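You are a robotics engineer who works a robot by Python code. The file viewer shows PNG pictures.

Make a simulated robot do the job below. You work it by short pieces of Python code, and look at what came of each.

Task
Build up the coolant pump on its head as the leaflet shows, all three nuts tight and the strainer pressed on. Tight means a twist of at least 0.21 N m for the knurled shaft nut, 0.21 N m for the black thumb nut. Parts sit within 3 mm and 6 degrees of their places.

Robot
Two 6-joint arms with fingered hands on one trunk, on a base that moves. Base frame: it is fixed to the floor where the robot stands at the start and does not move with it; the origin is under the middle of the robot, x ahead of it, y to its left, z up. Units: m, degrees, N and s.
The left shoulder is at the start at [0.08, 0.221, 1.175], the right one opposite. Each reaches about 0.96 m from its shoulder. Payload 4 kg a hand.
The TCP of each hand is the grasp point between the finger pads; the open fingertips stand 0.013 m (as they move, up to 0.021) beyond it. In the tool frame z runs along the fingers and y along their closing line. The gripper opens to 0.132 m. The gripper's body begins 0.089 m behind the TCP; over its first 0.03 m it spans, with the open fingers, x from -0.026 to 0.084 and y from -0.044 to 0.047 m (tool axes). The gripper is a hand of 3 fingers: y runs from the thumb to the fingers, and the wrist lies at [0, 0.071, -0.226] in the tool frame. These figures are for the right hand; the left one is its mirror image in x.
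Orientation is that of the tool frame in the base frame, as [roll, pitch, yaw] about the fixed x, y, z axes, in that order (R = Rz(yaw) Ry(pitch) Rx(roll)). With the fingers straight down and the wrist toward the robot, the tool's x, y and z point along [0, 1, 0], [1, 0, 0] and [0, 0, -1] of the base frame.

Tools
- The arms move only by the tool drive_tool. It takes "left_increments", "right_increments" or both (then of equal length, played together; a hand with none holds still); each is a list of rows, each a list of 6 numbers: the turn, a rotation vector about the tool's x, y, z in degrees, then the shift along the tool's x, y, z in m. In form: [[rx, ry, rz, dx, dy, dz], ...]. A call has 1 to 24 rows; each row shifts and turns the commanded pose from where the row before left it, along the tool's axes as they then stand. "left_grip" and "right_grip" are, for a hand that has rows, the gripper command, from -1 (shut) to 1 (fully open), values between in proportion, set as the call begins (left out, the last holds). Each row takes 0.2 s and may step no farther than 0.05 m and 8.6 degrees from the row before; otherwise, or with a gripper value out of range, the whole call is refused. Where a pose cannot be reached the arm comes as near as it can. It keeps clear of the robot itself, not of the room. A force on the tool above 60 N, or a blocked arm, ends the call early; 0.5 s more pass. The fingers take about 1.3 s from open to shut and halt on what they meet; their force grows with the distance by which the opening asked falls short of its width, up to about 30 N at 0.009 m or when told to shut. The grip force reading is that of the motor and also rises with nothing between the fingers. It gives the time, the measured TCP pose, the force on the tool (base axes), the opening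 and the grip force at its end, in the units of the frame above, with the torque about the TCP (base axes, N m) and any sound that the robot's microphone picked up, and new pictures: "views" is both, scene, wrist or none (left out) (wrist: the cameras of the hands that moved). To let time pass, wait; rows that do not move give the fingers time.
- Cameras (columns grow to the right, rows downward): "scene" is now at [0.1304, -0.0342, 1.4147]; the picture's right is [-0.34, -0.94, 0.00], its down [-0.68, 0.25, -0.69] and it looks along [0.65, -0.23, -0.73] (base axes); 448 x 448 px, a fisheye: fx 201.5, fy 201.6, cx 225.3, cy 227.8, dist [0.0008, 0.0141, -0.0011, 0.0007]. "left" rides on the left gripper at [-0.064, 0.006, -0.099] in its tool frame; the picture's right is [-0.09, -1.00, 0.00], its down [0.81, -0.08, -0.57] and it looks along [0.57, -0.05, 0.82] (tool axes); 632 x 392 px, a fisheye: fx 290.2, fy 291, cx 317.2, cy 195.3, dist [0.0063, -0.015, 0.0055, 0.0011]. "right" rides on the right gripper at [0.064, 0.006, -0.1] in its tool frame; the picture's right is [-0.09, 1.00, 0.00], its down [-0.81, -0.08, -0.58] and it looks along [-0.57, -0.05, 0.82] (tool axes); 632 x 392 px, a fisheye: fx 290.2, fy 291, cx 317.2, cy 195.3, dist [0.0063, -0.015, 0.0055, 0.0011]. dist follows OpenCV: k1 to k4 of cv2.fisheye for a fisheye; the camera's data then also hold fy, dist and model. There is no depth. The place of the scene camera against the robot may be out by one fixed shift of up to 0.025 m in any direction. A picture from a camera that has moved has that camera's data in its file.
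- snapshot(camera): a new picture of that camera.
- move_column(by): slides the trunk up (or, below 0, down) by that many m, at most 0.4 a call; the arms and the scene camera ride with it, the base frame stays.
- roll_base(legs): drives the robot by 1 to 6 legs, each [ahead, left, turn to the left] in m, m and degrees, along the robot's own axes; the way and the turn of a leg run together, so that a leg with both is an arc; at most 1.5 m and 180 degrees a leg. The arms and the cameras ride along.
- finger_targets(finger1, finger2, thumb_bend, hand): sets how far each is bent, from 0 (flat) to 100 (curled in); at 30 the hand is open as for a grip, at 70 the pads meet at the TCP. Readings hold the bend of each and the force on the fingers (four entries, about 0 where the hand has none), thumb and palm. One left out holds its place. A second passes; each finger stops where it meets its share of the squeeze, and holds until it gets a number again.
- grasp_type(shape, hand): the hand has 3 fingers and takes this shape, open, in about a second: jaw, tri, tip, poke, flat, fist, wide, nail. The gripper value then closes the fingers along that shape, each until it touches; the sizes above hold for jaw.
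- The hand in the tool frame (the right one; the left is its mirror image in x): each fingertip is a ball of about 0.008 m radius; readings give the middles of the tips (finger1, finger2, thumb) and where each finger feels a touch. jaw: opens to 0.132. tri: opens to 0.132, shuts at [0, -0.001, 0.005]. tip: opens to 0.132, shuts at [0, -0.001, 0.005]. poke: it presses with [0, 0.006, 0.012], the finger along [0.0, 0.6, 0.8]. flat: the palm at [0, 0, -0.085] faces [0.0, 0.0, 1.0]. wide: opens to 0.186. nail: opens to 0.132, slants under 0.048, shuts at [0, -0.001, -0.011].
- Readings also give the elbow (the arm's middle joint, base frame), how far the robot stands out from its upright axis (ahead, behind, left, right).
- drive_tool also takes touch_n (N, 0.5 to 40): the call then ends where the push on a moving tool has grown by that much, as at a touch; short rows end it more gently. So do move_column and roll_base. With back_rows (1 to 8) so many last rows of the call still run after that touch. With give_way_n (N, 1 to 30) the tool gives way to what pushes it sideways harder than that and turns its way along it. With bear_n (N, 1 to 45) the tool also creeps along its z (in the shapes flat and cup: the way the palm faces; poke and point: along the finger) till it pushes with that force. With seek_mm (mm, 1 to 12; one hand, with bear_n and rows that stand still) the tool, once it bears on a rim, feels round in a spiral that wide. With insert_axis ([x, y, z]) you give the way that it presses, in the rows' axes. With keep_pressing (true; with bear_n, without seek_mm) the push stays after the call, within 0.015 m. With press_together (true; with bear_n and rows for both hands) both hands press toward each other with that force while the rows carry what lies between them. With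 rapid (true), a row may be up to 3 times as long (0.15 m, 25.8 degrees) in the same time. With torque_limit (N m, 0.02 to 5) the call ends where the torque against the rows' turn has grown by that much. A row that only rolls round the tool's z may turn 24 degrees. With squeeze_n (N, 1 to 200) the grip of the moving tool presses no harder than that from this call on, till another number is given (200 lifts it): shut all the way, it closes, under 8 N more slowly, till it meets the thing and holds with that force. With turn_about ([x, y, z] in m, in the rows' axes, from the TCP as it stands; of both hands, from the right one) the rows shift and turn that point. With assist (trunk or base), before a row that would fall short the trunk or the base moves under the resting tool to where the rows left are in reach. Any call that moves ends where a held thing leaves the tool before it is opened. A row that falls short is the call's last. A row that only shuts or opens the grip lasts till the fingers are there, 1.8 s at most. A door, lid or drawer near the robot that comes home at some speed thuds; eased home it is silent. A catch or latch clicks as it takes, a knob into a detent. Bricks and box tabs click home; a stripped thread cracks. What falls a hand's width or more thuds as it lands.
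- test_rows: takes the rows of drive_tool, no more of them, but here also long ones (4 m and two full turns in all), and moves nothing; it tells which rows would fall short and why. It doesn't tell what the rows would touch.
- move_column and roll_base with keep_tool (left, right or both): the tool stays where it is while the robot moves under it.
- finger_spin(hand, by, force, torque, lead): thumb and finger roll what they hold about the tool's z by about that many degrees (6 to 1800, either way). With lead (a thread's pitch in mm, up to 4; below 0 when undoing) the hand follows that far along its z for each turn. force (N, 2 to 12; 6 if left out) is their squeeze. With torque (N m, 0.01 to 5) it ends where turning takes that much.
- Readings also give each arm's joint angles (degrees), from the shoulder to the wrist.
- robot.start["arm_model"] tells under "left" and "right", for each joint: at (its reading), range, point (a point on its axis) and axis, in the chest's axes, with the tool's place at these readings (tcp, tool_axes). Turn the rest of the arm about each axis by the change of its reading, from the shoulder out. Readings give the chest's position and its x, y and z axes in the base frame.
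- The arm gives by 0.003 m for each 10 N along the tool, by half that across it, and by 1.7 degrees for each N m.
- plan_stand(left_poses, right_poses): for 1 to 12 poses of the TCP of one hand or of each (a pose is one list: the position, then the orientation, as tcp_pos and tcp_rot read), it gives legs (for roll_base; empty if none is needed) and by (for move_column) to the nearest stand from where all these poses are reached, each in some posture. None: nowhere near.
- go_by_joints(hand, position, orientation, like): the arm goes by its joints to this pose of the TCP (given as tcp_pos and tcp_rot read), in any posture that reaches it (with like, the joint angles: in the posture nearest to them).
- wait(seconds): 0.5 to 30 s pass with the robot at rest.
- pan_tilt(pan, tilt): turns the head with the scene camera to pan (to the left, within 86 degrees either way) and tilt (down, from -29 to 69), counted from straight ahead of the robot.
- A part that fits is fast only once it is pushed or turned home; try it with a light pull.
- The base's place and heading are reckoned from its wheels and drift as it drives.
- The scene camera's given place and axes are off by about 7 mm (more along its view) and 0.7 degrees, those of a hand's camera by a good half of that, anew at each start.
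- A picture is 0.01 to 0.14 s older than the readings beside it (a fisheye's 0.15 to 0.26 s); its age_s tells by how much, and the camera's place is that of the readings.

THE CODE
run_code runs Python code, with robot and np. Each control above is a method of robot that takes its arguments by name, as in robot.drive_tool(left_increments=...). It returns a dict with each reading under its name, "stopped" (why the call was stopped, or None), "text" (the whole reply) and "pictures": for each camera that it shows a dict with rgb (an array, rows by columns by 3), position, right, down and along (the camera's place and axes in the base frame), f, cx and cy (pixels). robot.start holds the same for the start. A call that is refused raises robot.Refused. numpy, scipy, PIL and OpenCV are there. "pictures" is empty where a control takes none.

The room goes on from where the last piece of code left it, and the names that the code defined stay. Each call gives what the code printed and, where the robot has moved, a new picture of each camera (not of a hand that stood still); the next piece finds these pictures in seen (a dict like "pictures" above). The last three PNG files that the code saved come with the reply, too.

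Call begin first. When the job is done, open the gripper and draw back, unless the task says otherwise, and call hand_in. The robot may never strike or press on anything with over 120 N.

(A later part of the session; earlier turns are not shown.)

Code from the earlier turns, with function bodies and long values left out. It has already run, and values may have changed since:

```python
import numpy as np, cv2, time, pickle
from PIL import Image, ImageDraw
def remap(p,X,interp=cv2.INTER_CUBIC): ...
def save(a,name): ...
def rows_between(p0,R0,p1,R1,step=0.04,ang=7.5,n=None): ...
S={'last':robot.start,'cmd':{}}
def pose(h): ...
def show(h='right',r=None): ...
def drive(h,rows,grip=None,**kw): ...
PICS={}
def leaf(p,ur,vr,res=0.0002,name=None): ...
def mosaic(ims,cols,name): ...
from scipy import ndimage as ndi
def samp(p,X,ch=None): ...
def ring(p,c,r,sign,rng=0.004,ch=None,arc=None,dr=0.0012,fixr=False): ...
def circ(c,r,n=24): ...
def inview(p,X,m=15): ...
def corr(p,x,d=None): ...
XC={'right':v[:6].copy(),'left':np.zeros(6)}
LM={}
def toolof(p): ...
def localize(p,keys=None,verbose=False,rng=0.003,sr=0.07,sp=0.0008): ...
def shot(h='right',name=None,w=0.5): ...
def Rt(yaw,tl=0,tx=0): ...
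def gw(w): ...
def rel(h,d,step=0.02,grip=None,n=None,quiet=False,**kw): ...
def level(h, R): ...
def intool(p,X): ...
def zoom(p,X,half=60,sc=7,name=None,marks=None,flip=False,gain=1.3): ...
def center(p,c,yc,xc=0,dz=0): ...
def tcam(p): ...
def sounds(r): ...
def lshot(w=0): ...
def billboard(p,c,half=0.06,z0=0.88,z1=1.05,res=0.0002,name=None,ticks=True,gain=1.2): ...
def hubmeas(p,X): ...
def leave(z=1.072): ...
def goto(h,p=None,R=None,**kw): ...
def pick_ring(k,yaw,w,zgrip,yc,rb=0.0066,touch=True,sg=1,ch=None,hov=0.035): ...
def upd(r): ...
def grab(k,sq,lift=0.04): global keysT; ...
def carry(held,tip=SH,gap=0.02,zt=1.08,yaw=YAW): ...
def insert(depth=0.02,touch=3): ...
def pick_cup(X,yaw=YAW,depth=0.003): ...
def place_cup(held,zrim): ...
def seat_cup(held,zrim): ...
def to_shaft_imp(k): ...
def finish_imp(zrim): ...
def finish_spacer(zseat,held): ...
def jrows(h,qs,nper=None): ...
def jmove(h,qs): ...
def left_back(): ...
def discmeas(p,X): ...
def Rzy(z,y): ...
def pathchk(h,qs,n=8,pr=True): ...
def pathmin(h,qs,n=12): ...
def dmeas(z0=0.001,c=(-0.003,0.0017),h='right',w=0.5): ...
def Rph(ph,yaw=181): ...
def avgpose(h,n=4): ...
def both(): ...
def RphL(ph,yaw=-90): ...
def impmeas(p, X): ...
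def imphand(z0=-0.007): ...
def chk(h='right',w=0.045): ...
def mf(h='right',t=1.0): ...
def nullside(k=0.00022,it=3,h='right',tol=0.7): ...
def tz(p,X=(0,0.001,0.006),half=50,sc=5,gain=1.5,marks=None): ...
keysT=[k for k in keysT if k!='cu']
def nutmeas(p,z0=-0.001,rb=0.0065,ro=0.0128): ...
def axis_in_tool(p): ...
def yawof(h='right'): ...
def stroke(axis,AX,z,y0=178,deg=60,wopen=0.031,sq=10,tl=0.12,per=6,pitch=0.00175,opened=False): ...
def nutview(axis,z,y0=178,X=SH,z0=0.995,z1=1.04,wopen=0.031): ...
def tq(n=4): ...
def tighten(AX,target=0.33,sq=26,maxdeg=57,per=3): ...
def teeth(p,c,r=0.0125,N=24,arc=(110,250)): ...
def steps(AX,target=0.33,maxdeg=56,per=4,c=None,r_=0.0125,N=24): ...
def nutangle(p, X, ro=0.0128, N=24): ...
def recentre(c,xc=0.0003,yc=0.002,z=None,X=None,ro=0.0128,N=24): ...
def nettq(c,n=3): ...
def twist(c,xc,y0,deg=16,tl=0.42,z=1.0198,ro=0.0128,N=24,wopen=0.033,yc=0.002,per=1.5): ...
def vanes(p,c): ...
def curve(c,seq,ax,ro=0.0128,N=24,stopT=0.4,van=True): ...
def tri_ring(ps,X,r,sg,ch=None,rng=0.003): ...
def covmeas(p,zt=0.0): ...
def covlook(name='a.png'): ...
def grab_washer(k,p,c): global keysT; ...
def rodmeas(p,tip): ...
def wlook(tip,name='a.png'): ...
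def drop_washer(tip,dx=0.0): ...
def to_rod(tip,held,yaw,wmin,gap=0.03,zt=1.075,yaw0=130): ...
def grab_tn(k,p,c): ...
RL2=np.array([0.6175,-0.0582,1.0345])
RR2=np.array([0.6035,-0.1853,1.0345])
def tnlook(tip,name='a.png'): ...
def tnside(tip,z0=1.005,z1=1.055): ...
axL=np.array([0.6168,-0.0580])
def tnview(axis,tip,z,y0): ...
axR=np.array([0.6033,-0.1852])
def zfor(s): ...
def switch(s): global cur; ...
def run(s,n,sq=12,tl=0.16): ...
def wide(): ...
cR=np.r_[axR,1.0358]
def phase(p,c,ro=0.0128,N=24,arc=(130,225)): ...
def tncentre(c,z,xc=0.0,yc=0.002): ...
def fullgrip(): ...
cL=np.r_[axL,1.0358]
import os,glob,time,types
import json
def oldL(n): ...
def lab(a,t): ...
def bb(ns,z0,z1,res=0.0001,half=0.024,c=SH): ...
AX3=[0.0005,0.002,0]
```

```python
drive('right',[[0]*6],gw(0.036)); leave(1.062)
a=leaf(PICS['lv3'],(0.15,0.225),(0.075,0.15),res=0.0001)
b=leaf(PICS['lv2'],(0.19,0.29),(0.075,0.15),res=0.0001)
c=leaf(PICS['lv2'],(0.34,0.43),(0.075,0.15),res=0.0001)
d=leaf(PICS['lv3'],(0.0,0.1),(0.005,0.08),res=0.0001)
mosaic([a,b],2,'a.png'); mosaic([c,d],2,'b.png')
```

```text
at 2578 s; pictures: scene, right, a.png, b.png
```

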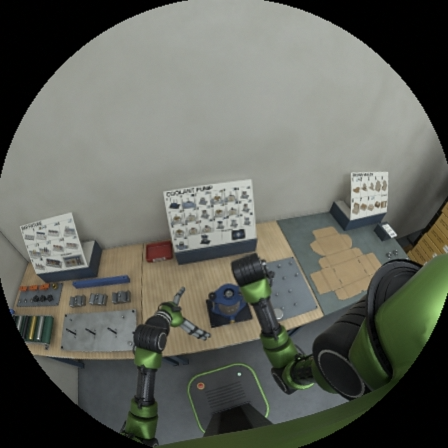

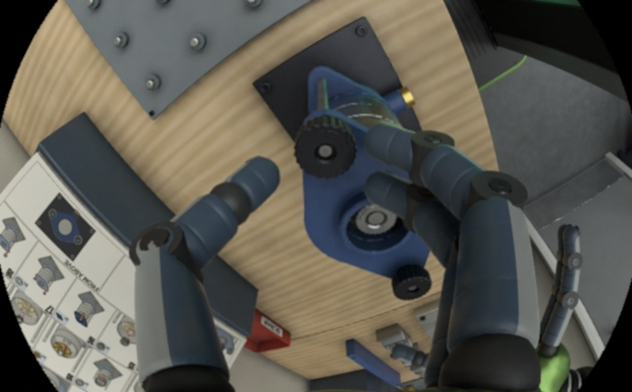

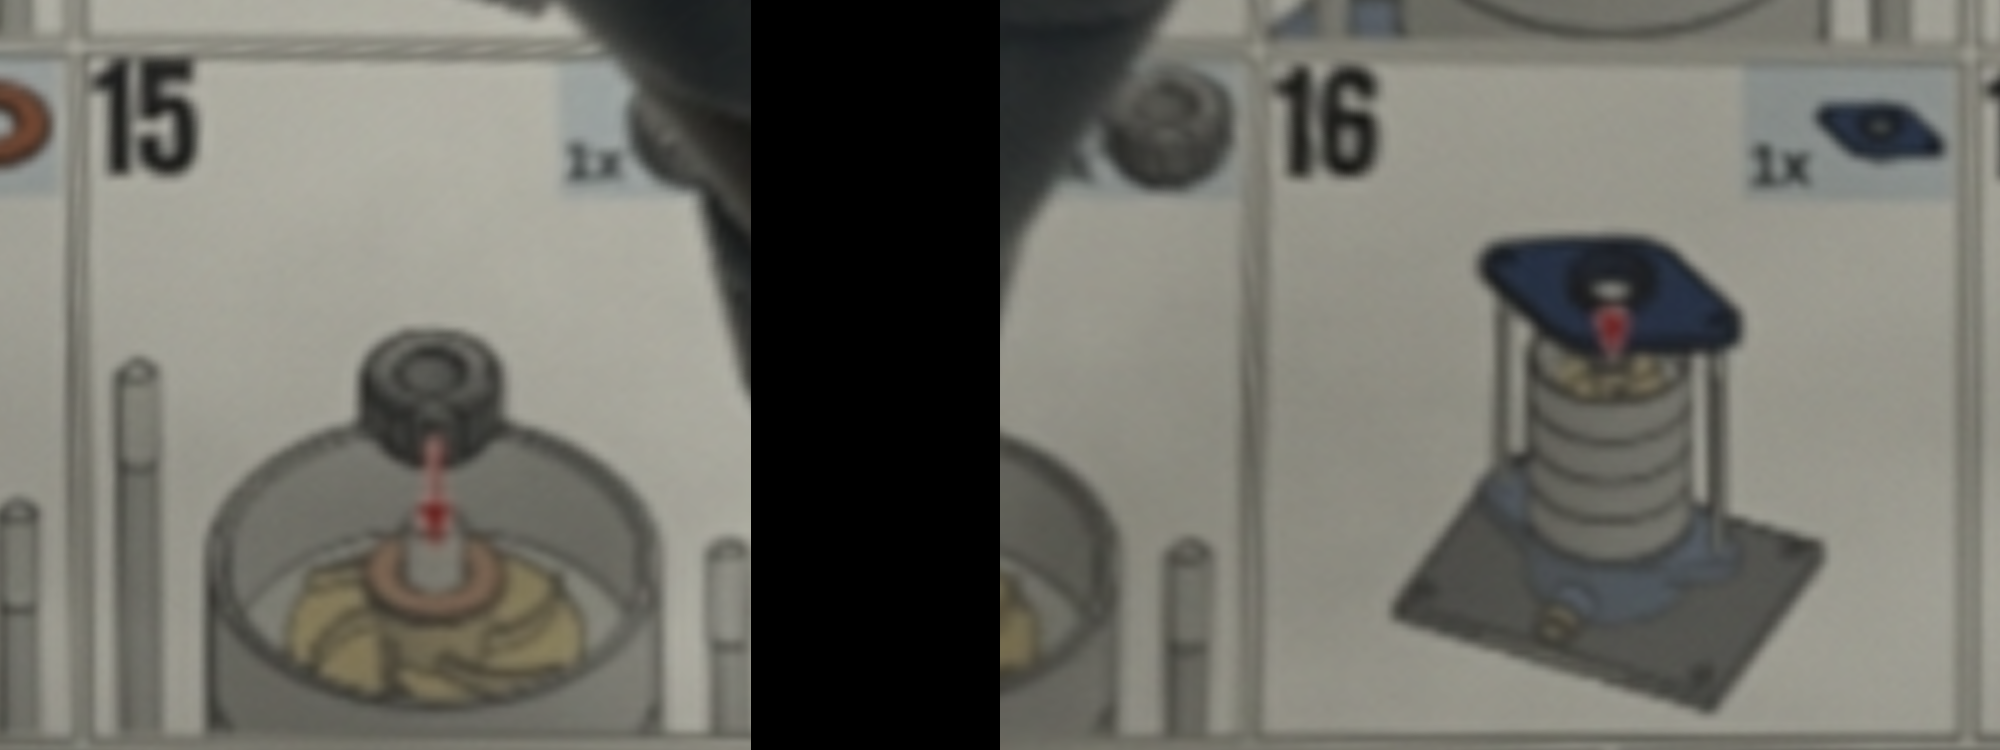

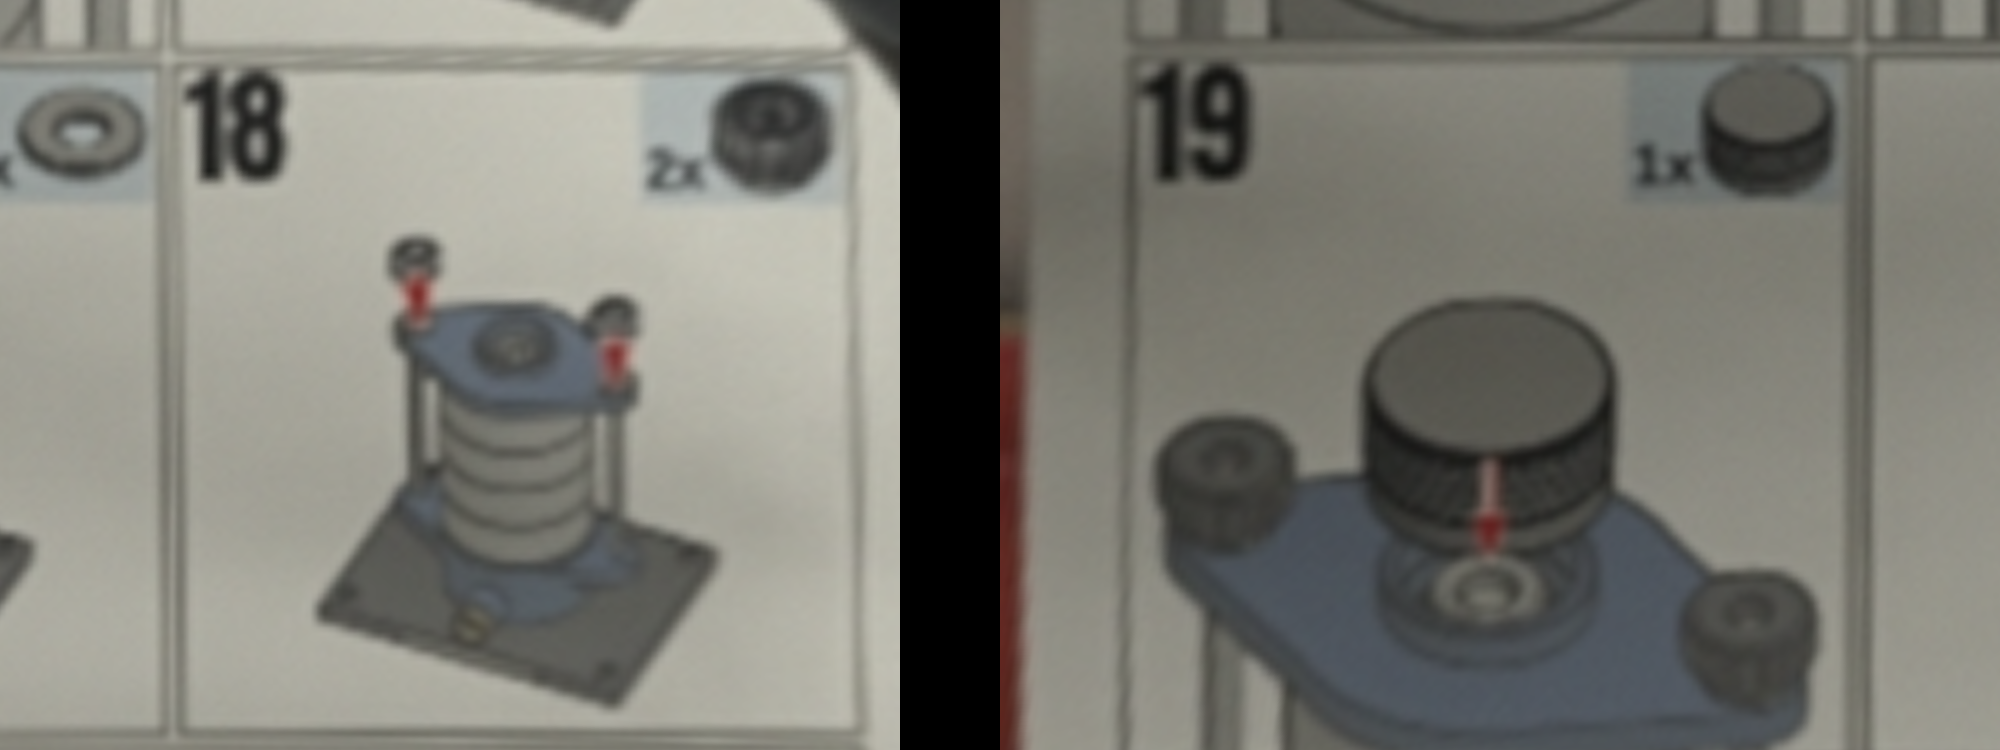

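```python
CO=np.array([0.610,-0.1215,1.0288])
pc=[]
for yw in (170,140):
    R=Rt(yw); goto('right',np.r_[(CO-R@[0,0.002,0])[:2],1.068],R,step=0.02,grip=gw(0.075),quiet=True)
    p=shot(w=1.0); pc.append(p)
    for r0,sg in ((0.0198,1),(0.024,-1),(0.024,1)):
        c,rr,q=ring(p,CO,r0,sg,0.002); print(yw,r0,sg,(c*1000).round(2),round(rr*1000,2),round(q,2))
    print('nut',phase(p,np.array([0.610,-0.1217,1.020]),0.0128))
# the picture taken just after the shaft nut was left tight
def oldR(n):
    j=json.load(open('pics/%03d_right.json'%n)); p={k:(np.array(v) if isinstance(v,list) else v) for k,v in j.items()}
    p['rgb']=np.array(Image.open('pics/%03d_right.png'%n).convert('RGB')); p['hand']='right'; return corr(p,XC['right'])
print([n for n in range(2200,2225) if os.path.exists('pics/%03d_right.png'%n)])
zoom(pc[0],CO,70,7,'a.png',marks=circ(CO,0.024))
```

```text
170 0.0198 1 [ 610.35 -121.81 1028.8 ] 19.97 1.0
170 0.024 -1 [ 610.24 -122.42 1028.8 ] 23.58 0.69
170 0.024 1 [ 612.4  -120.05 1028.8 ] 22.34 0.29
nut (np.float64(-2.006395916472901), np.float64(1.4834682559661752), array([ 0.61 , -0.122,  1.02 ]))
140 0.0198 1 [ 610.03 -121.92 1028.8 ] 19.99 1.0
140 0.024 -1 [ 609.55 -122.26 1028.8 ] 23.63 0.83
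140 0.024 1 [ 608.21 -119.39 1028.8 ] 22.96 0.38
nut (np.float64(-3.977350099146323), np.float64(0.9515148490630458), array([ 0.61 , -0.122,  1.02 ]))
[2203, 2206, 2211, 2214, 2216]
at 2583 s; pictures: scene, right, a.png
```

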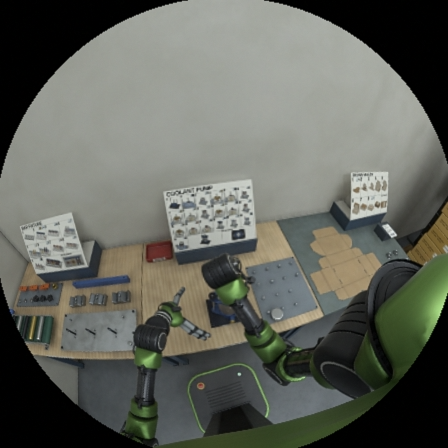

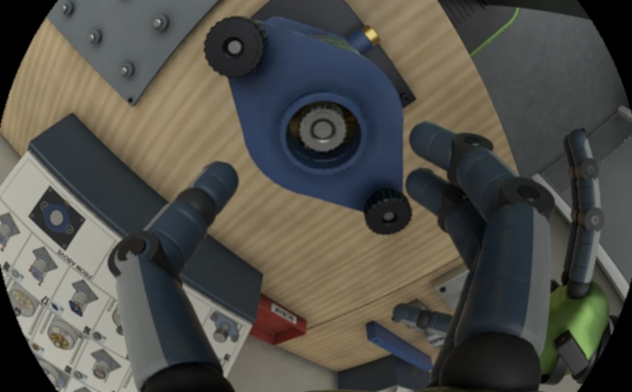

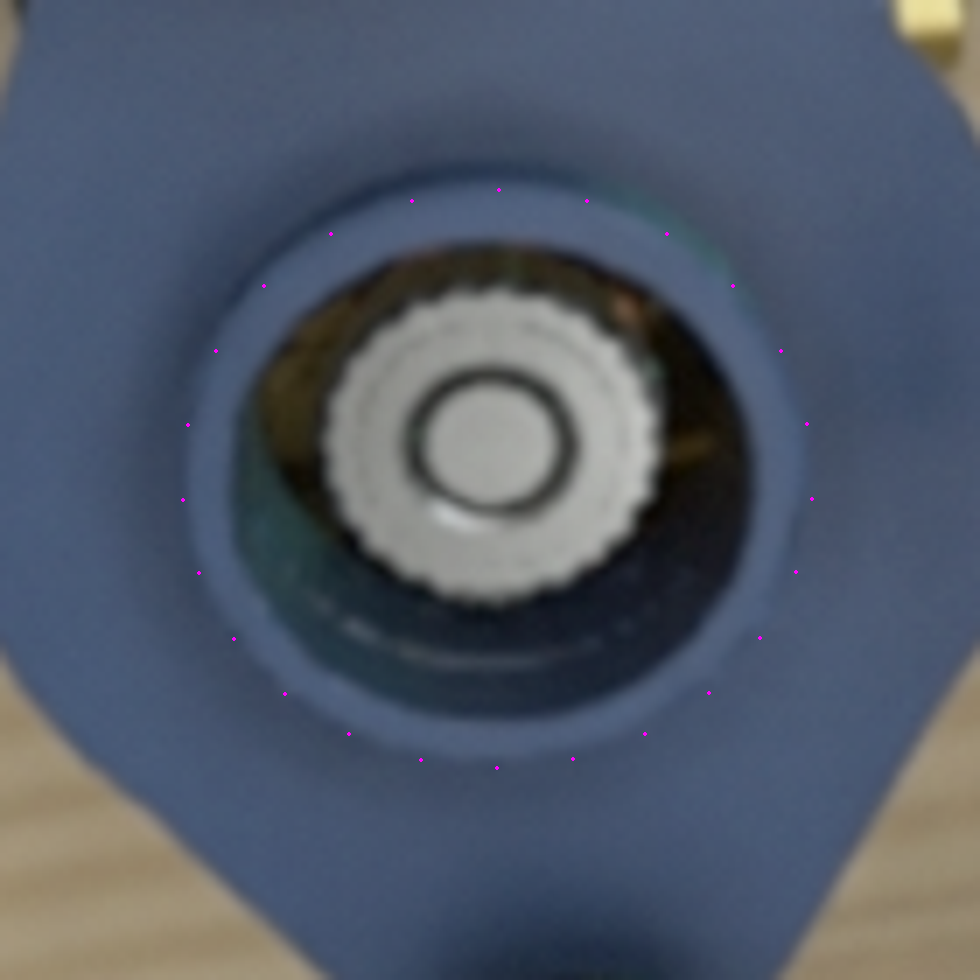

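```python
def topv(p,c,half=0.02,res=0.0001):
    u=np.arange(-half,half,res); X=np.array(c)+u[None,:,None]*np.array([0,-1.,0])+u[:,None,None]*np.array([-1.,0,0]); return remap(p,X)
NC=np.array([0.610,-0.1217,1.020])
def ph2(p):
    c2,rr,q=ring(p,NC,0.0128,-1,0.003,None,fixr=True); a=np.radians(np.arange(0,360,0.5))
    I=np.mean([samp(p,c2+np.stack([r_*np.cos(a),r_*np.sin(a),0*a],1),None) for r_ in (0.0124,0.0127,0.013)],0); I=I-ndi.gaussian_filter1d(I,20,mode='wrap')
    z=(I*np.exp(-1j*24*a)).mean(); return round(np.degrees(-np.angle(z))/24,2),round(abs(z),2),(c2*1000).round(1)
olds=[oldR(n) for n in (2203,2206,2211,2214,2216)]
for p in olds+pc: print(ph2(p),p['position'].round(3))
mosaic([topv(p,NC) for p in olds[1:]+pc],3,'a.png')
```

```text
(np.float64(-4.46), np.float64(1.11), array([ 611.9, -121.3, 1020. ])) [ 0.575 -0.175  1.122]
(np.float64(-4.28), np.float64(1.08), array([ 611.3, -120.9, 1020. ])) [ 0.575 -0.174  1.121]
(np.float64(-3.17), np.float64(4.03), array([ 610.5, -120.9, 1020. ])) [ 0.602 -0.184  1.145]
(np.float64(-3.54), np.float64(2.6), array([ 610.5, -121.8, 1020. ])) [ 0.602 -0.185  1.174]
(np.float64(-3.56), np.float64(2.43), array([ 610.5, -121.8, 1020. ])) [ 0.602 -0.185  1.174]
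(np.float64(-2.95), np.float64(4.82), array([ 610.3, -122. , 1020. ])) [ 0.597 -0.182  1.171]
(np.float64(-3.03), np.float64(2.72), array([ 610.2, -122.1, 1020. ])) [ 0.568 -0.168  1.17 ]
at 2583 s; pictures: a.png
```

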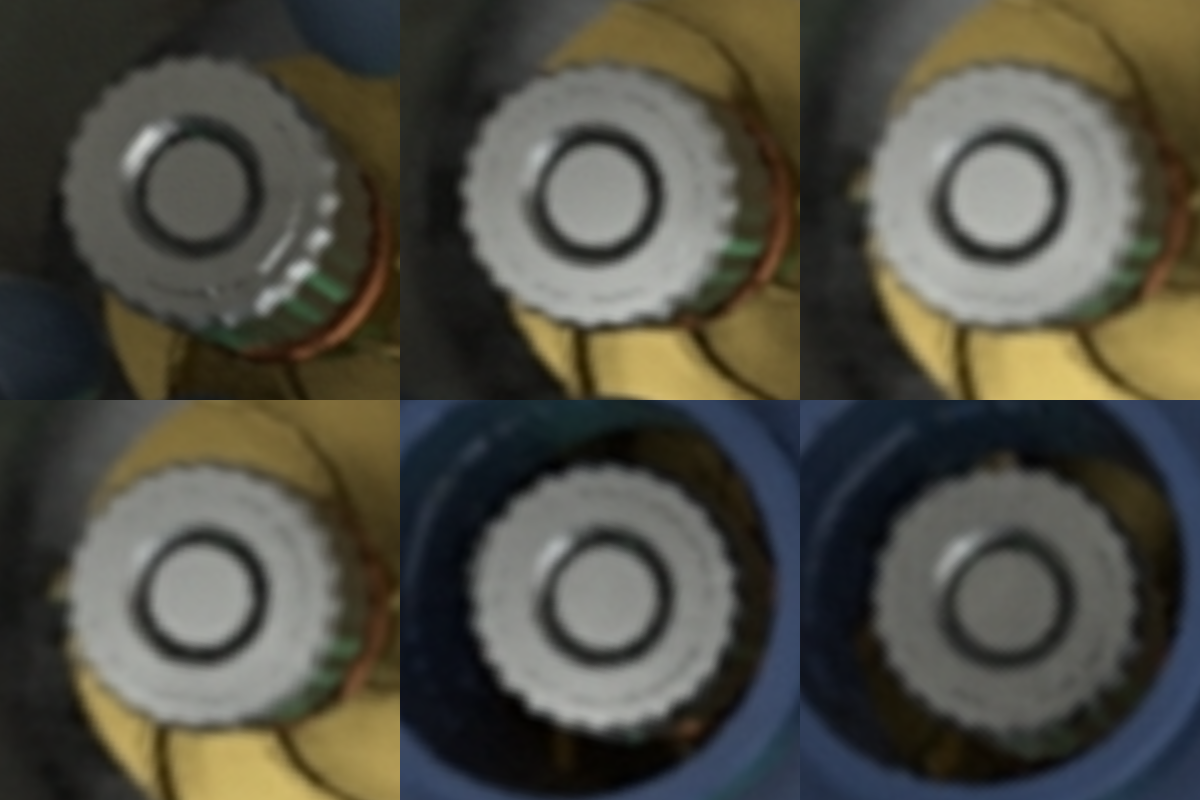

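```python
X=LM['str'][0].copy(); YS=136; R=Rt(YS)
goto('right',[0.60,-0.27,1.068],R,step=0.03,grip=gw(0.075),quiet=True)
goto('right',[0.57,-0.31,0.99],R,step=0.025,quiet=True)
goto('right',X-R@[0,0.001,0]+[0,0,0.06],R,step=0.02,quiet=True)
goto('right',X-R@[0,0.001,0]+[0,0,0.035],R,step=0.012,quiet=True)
upd(robot.wait(seconds=0.5)); level('right',R); show()
keys=[a for a in keysT if a!='str']
p=localize(shot(),keys,rng=0.002,verbose=True); c,rr,q=ring(p,X,0.0266,-1,0.002); print(c,rr,q,intool(p,c)*1000,S['last']['right_elbow'])
zoom(p,c,100,5,'a.png',marks=circ(c,rr))
```

```text
Traceback (most recent call last):
  File "code243", line 4, in <module>
    goto('right',X-R@[0,0.001,0]+[0,0,0.06],R,step=0.02,quiet=True)
    ~~~~^^^^^^^^^^^^^^^^^^^^^^^^^^^^^^^^^^^^^^^^^^^^^^^^^^^^^^^^^^^
  File "code72", line 10, in goto
    if 'every row is in reach' not in t['text']: raise RuntimeError(t['text'])
                                                 ^^^^^^^^^^^^^^^^^^^^^^^^^^^^^
RuntimeError: right hand would fall short: row 2 (row 2: the arm would meet the robot's body; short by 0.029 m and 0.0 degrees; the last pose is in reach with the trunk moved by -0.1 m; with assist the robot looks for a place from which the rows are in reach)
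right fingertips at the last pose, as now bent (base frame): [[0.467, -0.29, 0.931], [0.483, -0.273, 0.931], [0.54, -0.345, 0.932]]
at 2586 s; pictures: scene, right
```

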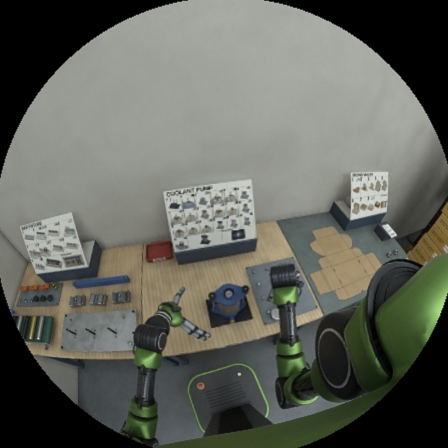

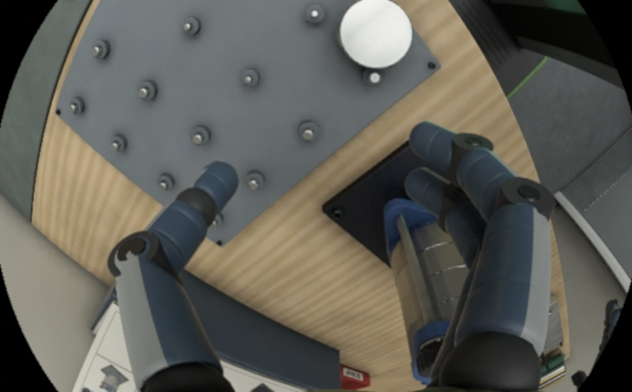

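```python
p0,R0=pose('right'); print(p0,S['last']['right_joint angles'],S['last']['right_elbow'],S['last']['chest position'])
for yw in (100,110,120,128,136,150,165):
    out=[]
    for z in (0.93,0.905,0.872):
        R=Rt(yw); t=robot.test_rows(right_increments=rows_between(p0,R0,np.r_[X[:2],z],R,0.03,8))['text']
        out.append('ok' if 'every row is in reach' in t else t.split('short by')[1][:22]+('body' if 'body' in t else '') if 'short by' in t else t[:60])
    print(yw,out)
```

```text
[ 0.57  -0.31   0.991] [15.3, -14.8, 0.0, 129.2, -18.8, -78.5, -153.0] [0.2032, -0.1758, 1.1076] [0.1789, 0.0278, 1.4829]
100 ['ok', 'ok', 'ok']
110 ['ok', 'ok', 'ok']
120 [' 0.006 m and 1.0 degrebody', ' 0.008 m and 1.0 degrebody', 'ok']
128 [' 0.027 m and 2.0 degrebody', ' 0.009 m and 1.0 degrebody', ' 0.02 m and 1.0 degreebody']
136 [' 0.031 m and 0.0 degrebody', ' 0.016 m and 0.0 degrebody', ' 0.005 m and 0.0 degrebody']
150 [' 0.005 m and 1.0 degrebody', ' 0.02 m and 3.0 degreebody', ' 0.008 m and 1.0 degrebody']
165 [' 0.02 m and 6.0 degree', ' 0.023 m and 6.0 degre', ' 0.009 m and 2.0 degre']
at 2586 s; pictures: scene
```

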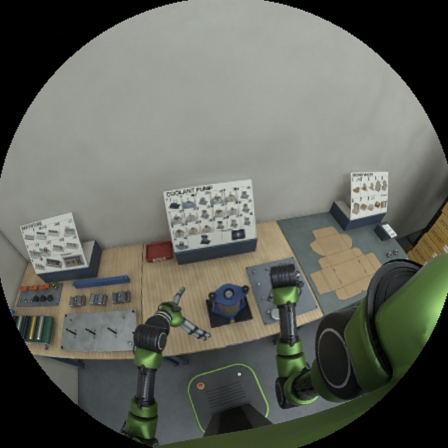

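```python
YS=93; R=Rt(YS)
goto('right',[0.56,-0.312,0.975],R,step=0.025,grip=gw(0.07),quiet=True)
goto('right',X-R@[0,0.001,0]+[0,0,0.06],R,step=0.02,quiet=True)
goto('right',X-R@[0,0.001,0]+[0,0,0.035],R,step=0.012,quiet=True)
upd(robot.wait(seconds=0.5)); level('right',R); show()
keys=[a for a in keysT if a!='str']
p=localize(shot(),keys,rng=0.002,verbose=True); c,rr,q=ring(p,X,0.0266,-1,0.002); print(c,rr,q,intool(p,c)*1000,S['last']['right_elbow'],S['last']['right_joint angles'])
zoom(p,c,100,5,'a.png',marks=circ(c,rr))
```

```text
r t 2590.8 pos [0.5049, -0.3127, 0.9115] rot [-179.8, 0.1, -176.9] F [-0.9, 1.3, -0.9] T [-0.02, -0.01, -0.02] w 0.0696 gf 0.0 ff [0.1, 0.0, 0.1] q [12.1, -20.8, 0.0, 120.3, -38.6, -87.8, -107.5] stop None
[ 0.507 -0.311  0.877] 0.026879681442909257 0.9444444444444444 [-0.558  1.441 34.21 ] [0.1637, -0.1726, 1.1172] [12.1, -20.7, 0.0, 120.3, -38.6, -87.8, -107.4]
at 2591 s; pictures: scene, right, a.png
```

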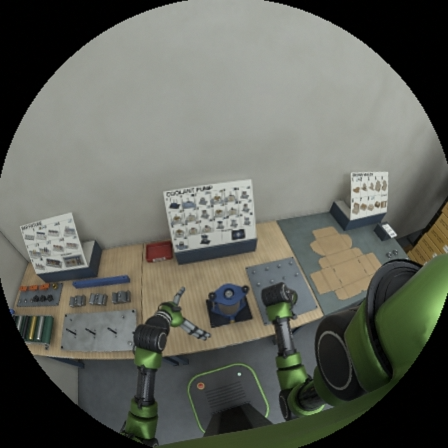

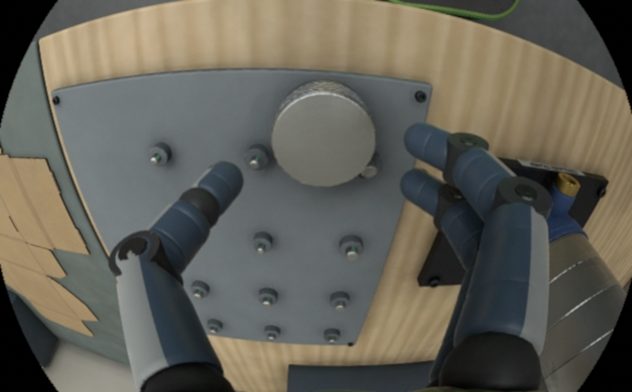

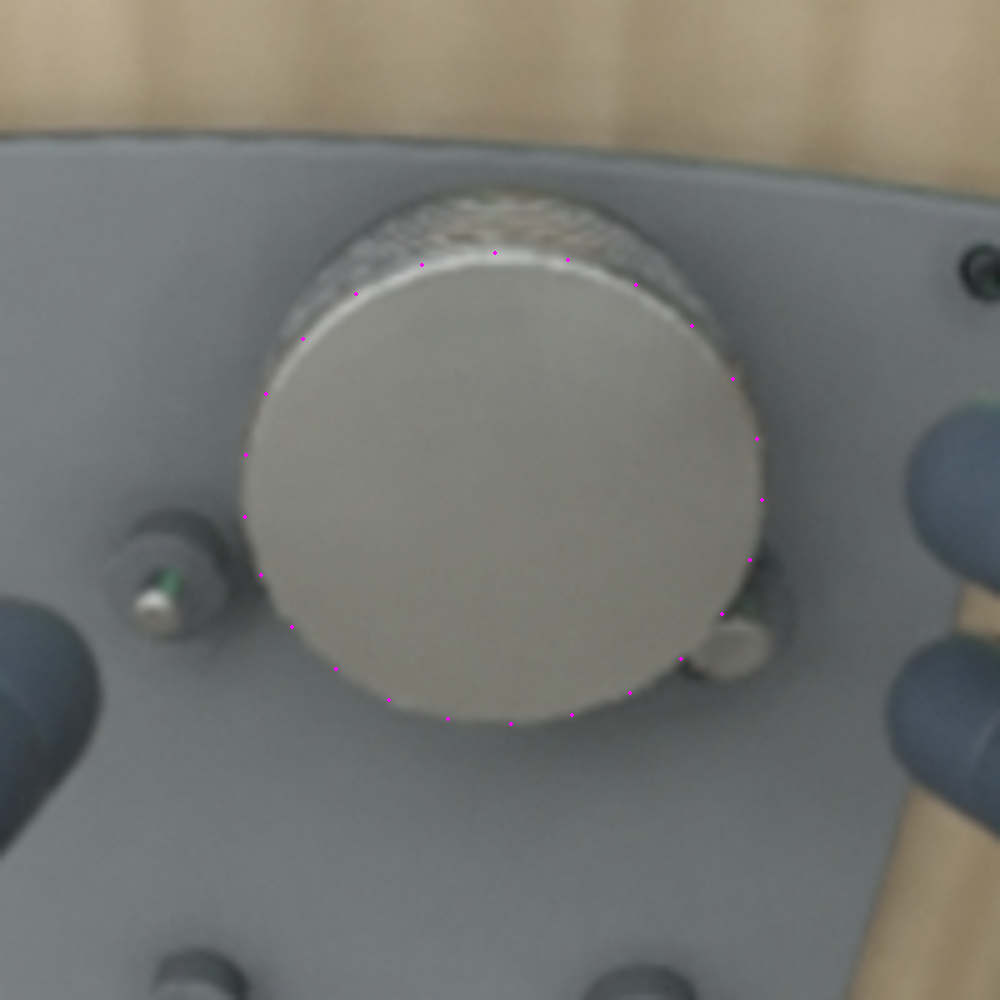

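```python
cS=c.copy()
P,_=toolof(p); center(p,cS,0.001,dz=0.893-P[2])
p=localize(shot(),keys,rng=0.002); P,_=toolof(p); print(P,(intool(p,cS)*1000).round(2))
center(p,cS,0.001,dz=-0.002)
r=rel('right',[0,0,0.873-P[2]+0.002],step=0.002,touch_n=2.5); print(r['stopped'])
p=localize(shot(),keys,rng=0.002); P,_=toolof(p); c,rr,q=ring(p,cS,0.0268,-1,0.002); print(P,(intool(p,c)*1000).round(2),rr,q,S['last'].get('right_touch'))
```

```text
[ 0.507 -0.314  0.891] [-0.03  2.46 13.99]
r t 2595.8 pos [0.5058, -0.3112, 0.8751] rot [-179.8, 0.1, -176.9] F [-1.0, -0.1, 0.0] T [0.01, 0.0, -0.04] w 0.0696 gf 0.2 ff [0.0, 0.0, 0.1] q [11.7, -20.7, 0.0, 114.2, -39.0, -83.3, -103.3] stop None
None
[ 0.507 -0.311  0.875] [ 0.34 -0.2  -2.27] 0.026782728276855707 0.9722222222222222 None
at 2596 s; pictures: scene, right
```

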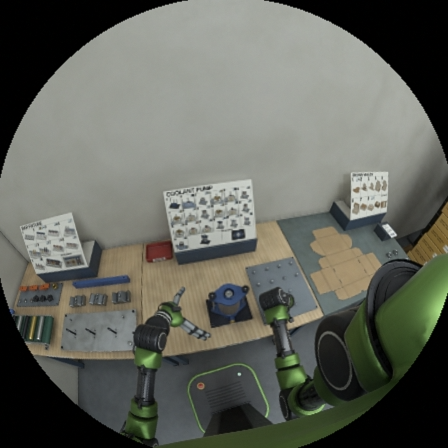

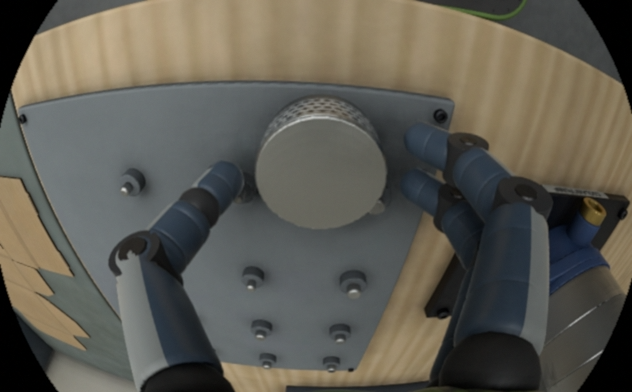

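```python
r=rel('right',[0,-0.0008,-0.002],step=0.001,touch_n=2.5,quiet=True); print(r['stopped'])
r=drive('right',[[0]*6],-1,squeeze_n=6); show(); print(r.get('right_touch'))
r=drive('right',[[0]*6]*2,-1,squeeze_n=12); show(); print(r['right_finger forces'],r.get('right_touch'),r['right_fingertips'])
rel('right',[0,0,0.012],step=0.002,quiet=True); chk(w=0.04)
p=shot(); q=tcam(p); c,rr,qq=ring(q,np.array([0,0.001,-0.004]),0.0268,-1,0.003); print((c*1000).round(2),rr,qq); show()
save(tz(p,(0,0.001,0.0),half=95,sc=5,marks=circ(c,rr)),'a.png')
```

```text
None
r t 2598.8 pos [0.5067, -0.3114, 0.8731] rot [-179.8, 0.1, -176.9] F [0.7, -0.3, 0.1] T [-0.03, -0.04, 0.02] w 0.0491 gf 6.1 ff [2.7, 2.5, 0.0] q [11.7, -20.5, 0.0, 113.7, -39.0, -83.1, -103.2] stop None
[[0.0085, 0.0271, 0.005], [-0.0092, 0.0252, 0.004], [-0.0002, -0.0252, 0.0042]]
r t 2599.4 pos [0.5067, -0.3114, 0.8731] rot [-179.8, 0.1, -176.9] F [-0.5, 0.4, 0.3] T [0.03, 0.01, 0.0] w 0.0486 gf 12.4 ff [5.2, 5.4, 0.1] q [11.7, -20.5, 0.0, 113.7, -39.0, -83.1, -103.2] stop None
[5.2, 5.4, 0.1, 0.0, 10.5, 0.1] [[0.0087, 0.027, 0.0051], [-0.009, 0.026, 0.0056], [0.0, -0.0248, 0.0036]] [[0.0122, 0.0335, 0.0045], [-0.0117, 0.0316, 0.0052], [-0.0001, -0.0318, 0.0032]]
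[ 0.87  1.81 -4.  ] 0.026981587875719176 0.9722222222222222
r t 2601.6 pos [0.5071, -0.3128, 0.8852] rot [-179.8, 0.1, -176.9] F [0.7, -0.3, -0.4] T [0.01, -0.02, 0.0] w 0.0489 gf 12.1 ff [5.5, 5.6, 0.0] q [11.9, -20.6, 0.0, 115.7, -38.9, -84.5, -104.5] stop None
at 2602 s; pictures: scene, right, a.png
```

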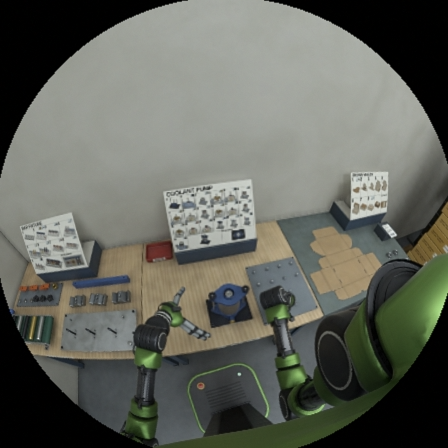

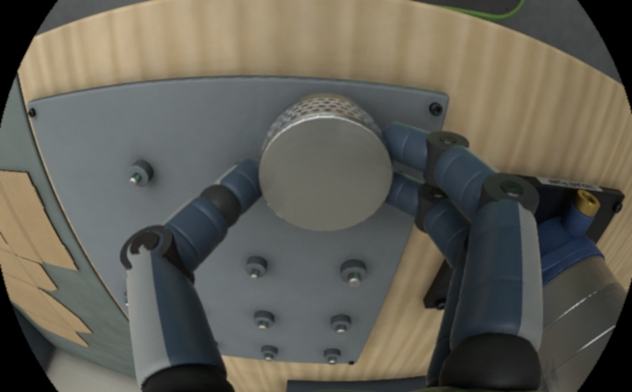

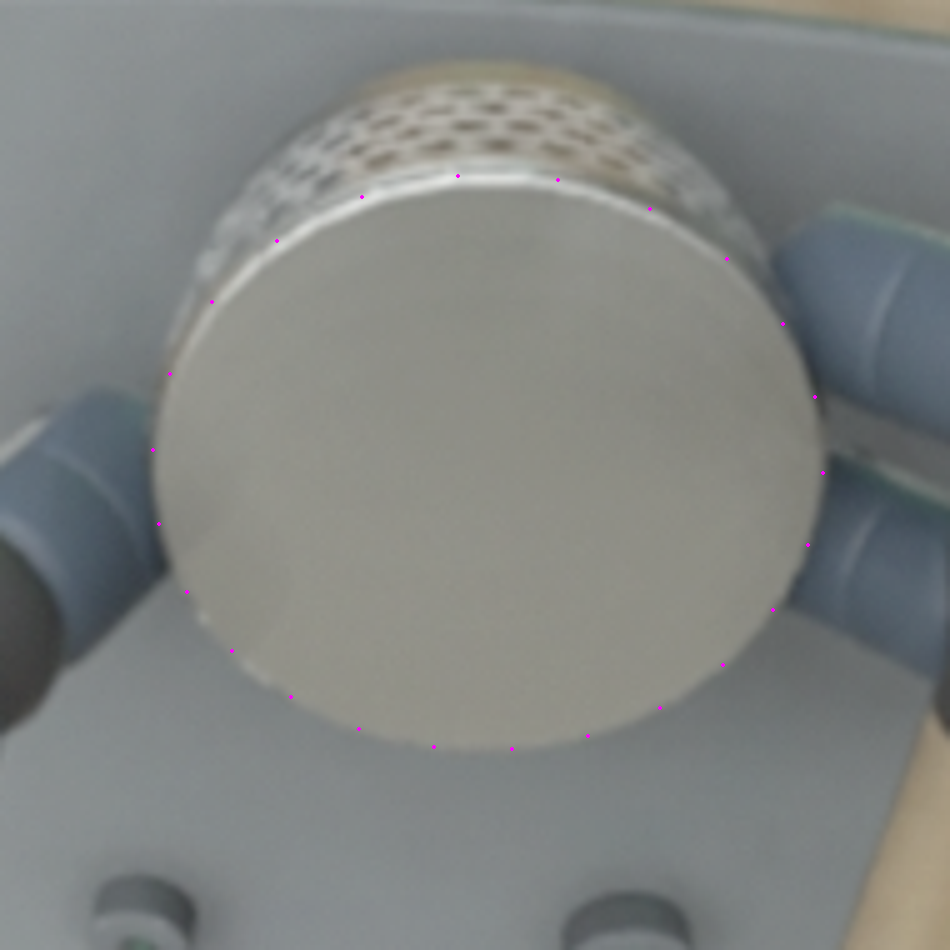

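```python
keysT=[a for a in keysT if a!='str']
rel('right',[0,0,0.04],step=0.008,quiet=True); chk(w=0.04)
goto('right',[0.56,-0.312,0.975],Rt(100),step=0.015,quiet=True); chk(w=0.04)
goto('right',[0.59,-0.305,1.02],Rt(135),step=0.015,ang=5,quiet=True); chk(w=0.04)
YP=160; R=Rt(YP)
goto('right',[0.60,-0.27,1.078],Rt(150),step=0.015,ang=5,quiet=True); chk(w=0.04)
hS=np.array([0.0009,0.0018,0.025]); CO=np.array([0.6102,-0.1219,1.0288])
goto('right',np.r_[(CO-R@hS)[:2],1.078],R,step=0.02,ang=5,quiet=True); chk(w=0.04)
goto('right',CO-R@hS+[0,0,0.01],R,step=0.005,quiet=True)
upd(robot.wait(seconds=0.5)); level('right',R); show()
p=shot(); q=tcam(p); c,rr,qq=ring(q,np.array([0,0.001,-0.004]),0.0268,-1,0.003); print((c*1000).round(2),rr,qq,(intool(p,CO)*1000).round(2))
save(billboard(lshot(0.5),CO,half=0.06,z0=1.0,z1=1.08,res=0.0001),'a.png')
```

```text
r t 2612.9 pos [0.6121, -0.1222, 1.064] rot [-179.7, 0.2, -109.5] F [-0.7, -0.6, -0.3] T [0.01, -0.02, -0.01] w 0.0485 gf 11.7 ff [5.6, 5.5, 0.1] q [-17.5, -4.6, 0.0, 133.4, -23.1, -94.3, -151.4] stop None
[ 0.91  1.51 -4.  ] 0.027213522134293972 0.5833333333333334 [-0.06  2.66 34.78]
at 2614 s; pictures: scene, right, a.png
```

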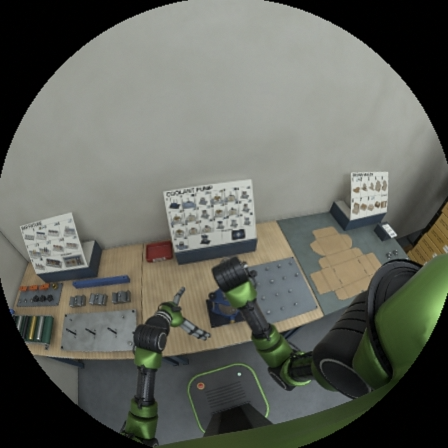

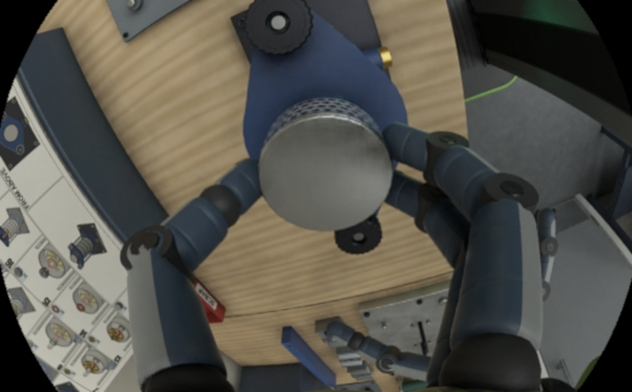

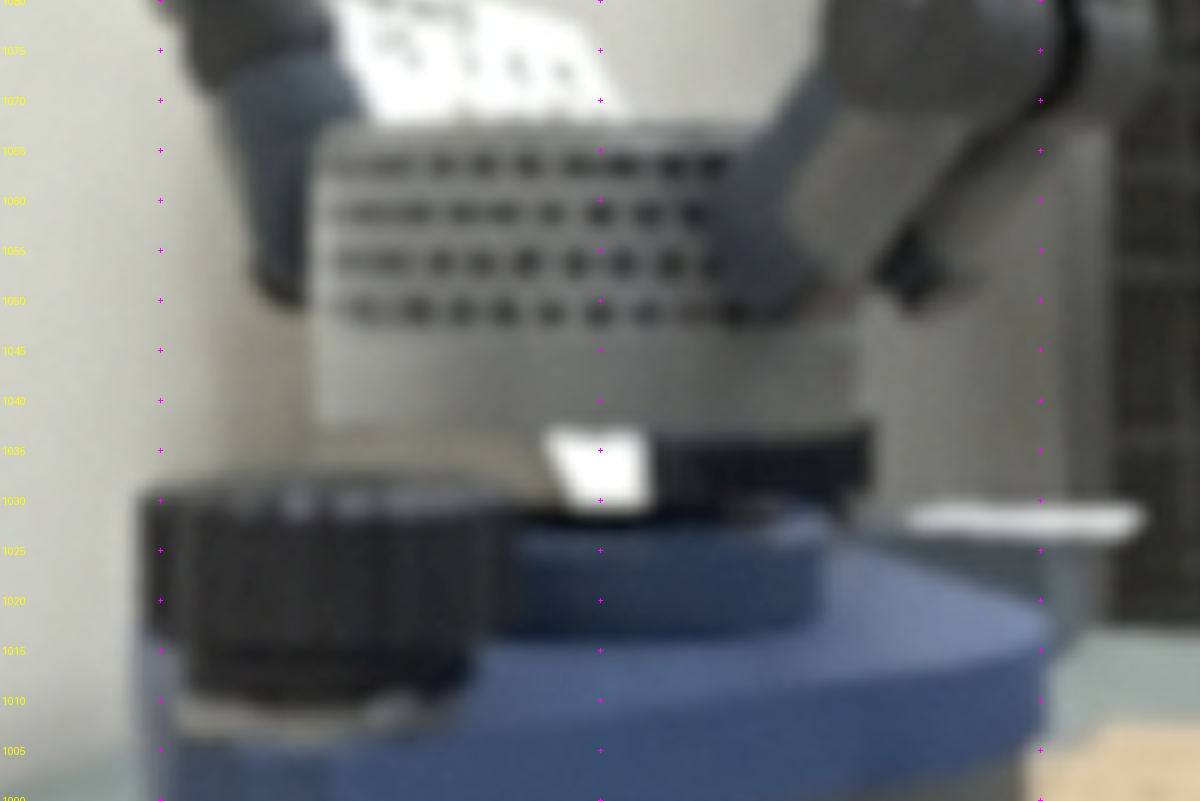

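```python
def tips(p):
    o=[]
    for X_ in (RR2,RL2):
        if not inview(p,np.array(X_)): o.append(None); continue
        c,rr,q=ring(p,np.array(X_),0.0034,-1,0.003); o.append(c); print('  tip',(c*1000).round(2),round(rr*1000,2),round(q,2))
    return o
for pp in pc: tips(pp); print('collar',(ring(pp,CO,0.0198,1,0.002)[0]*1000).round(2))
p=shot(); tips(p); P,R=toolof(p); print('strainer bottom',((P+R@hS)*1000).round(2))
```

```text
tip [ 616.97  -57.7  1034.5 ] 3.2 1.0
collar [ 610.35 -121.81 1028.8 ]
  tip [ 603.6  -186.35 1034.5 ] 3.15 1.0
  tip [ 616.82  -57.73 1034.5 ] 3.19 1.0
collar [ 610.03 -121.92 1028.8 ]
  tip [ 603.72 -185.36 1034.5 ] 3.13 1.0
  tip [ 617.06  -57.14 1034.5 ] 3.23 0.99
strainer bottom [ 610.69 -123.07 1038.58]
at 2614 s; pictures: scene
```

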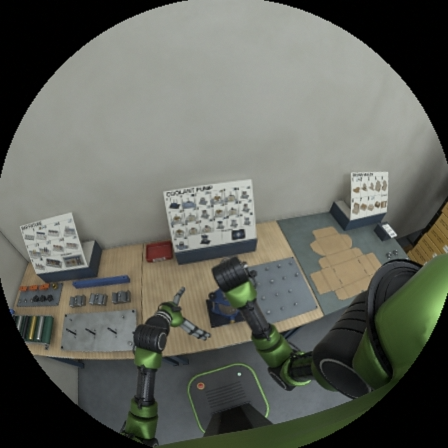

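```python
rel('right',[-0.0001,0.0015,-0.005],step=0.002,quiet=True)
p=shot(w=1.0); o=tips(p); P,R=toolof(p); hS=np.array([0.0005,0.0017,0.025]); col=(o[0]+o[1])/2+[-0.00018,0.00012,0]; e=col-(P+R@hS); print('err',(e*1000).round(2))
if np.hypot(*e[:2])>0.0005: rel('right',[e[0]*0.8,e[1]*0.8,0],quiet=True)
r=rel('right',[0,0,-0.016],step=0.001,touch_n=3); print(r['text'][:200])
print(mf(),pose('right')[0])
save(billboard(lshot(0.5),CO,half=0.06,z0=1.0,z1=1.08,res=0.0001),'a.png')
```

```text
tip [ 604.9  -185.26 1034.5 ] 3.13 1.0
  tip [ 618.03  -56.56 1034.5 ] 3.2 1.0
err [-0.49  0.    0.8 ]
r t 2620.6 pos [0.6112, -0.1217, 1.0454] rot [-179.9, 0.1, -109.8] F [0.6, 0.7, 1.5] T [0.03, 0.03, 0.01] w 0.0426 gf 11.5 ff [5.1, 5.5, 0.0] q [-17.7, -6.3, 0.0, 131.4, -23.2, -91.2, -149.8] stop stopped in row 16 (right hand): the force on the tool changed by as much as was asked; the commanded pose now lies on the row's line, as far along as the tool got
time_s: 2620.6
left_tcp_pos: [0.577, 0.015, 1.0231]
left_tcp_rot: [-174.8, -43.8, -84.0]
left_contact_force: [0.8, -0.3, 0.1]
left_wrist_torque: [0.0, -0.01, -0.02]
left_gripper_width: 0.1822
left_gri
[0.7  0.98 0.58] [ 0.611 -0.122  1.046]
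at 2622 s; pictures: scene, right, a.png
```

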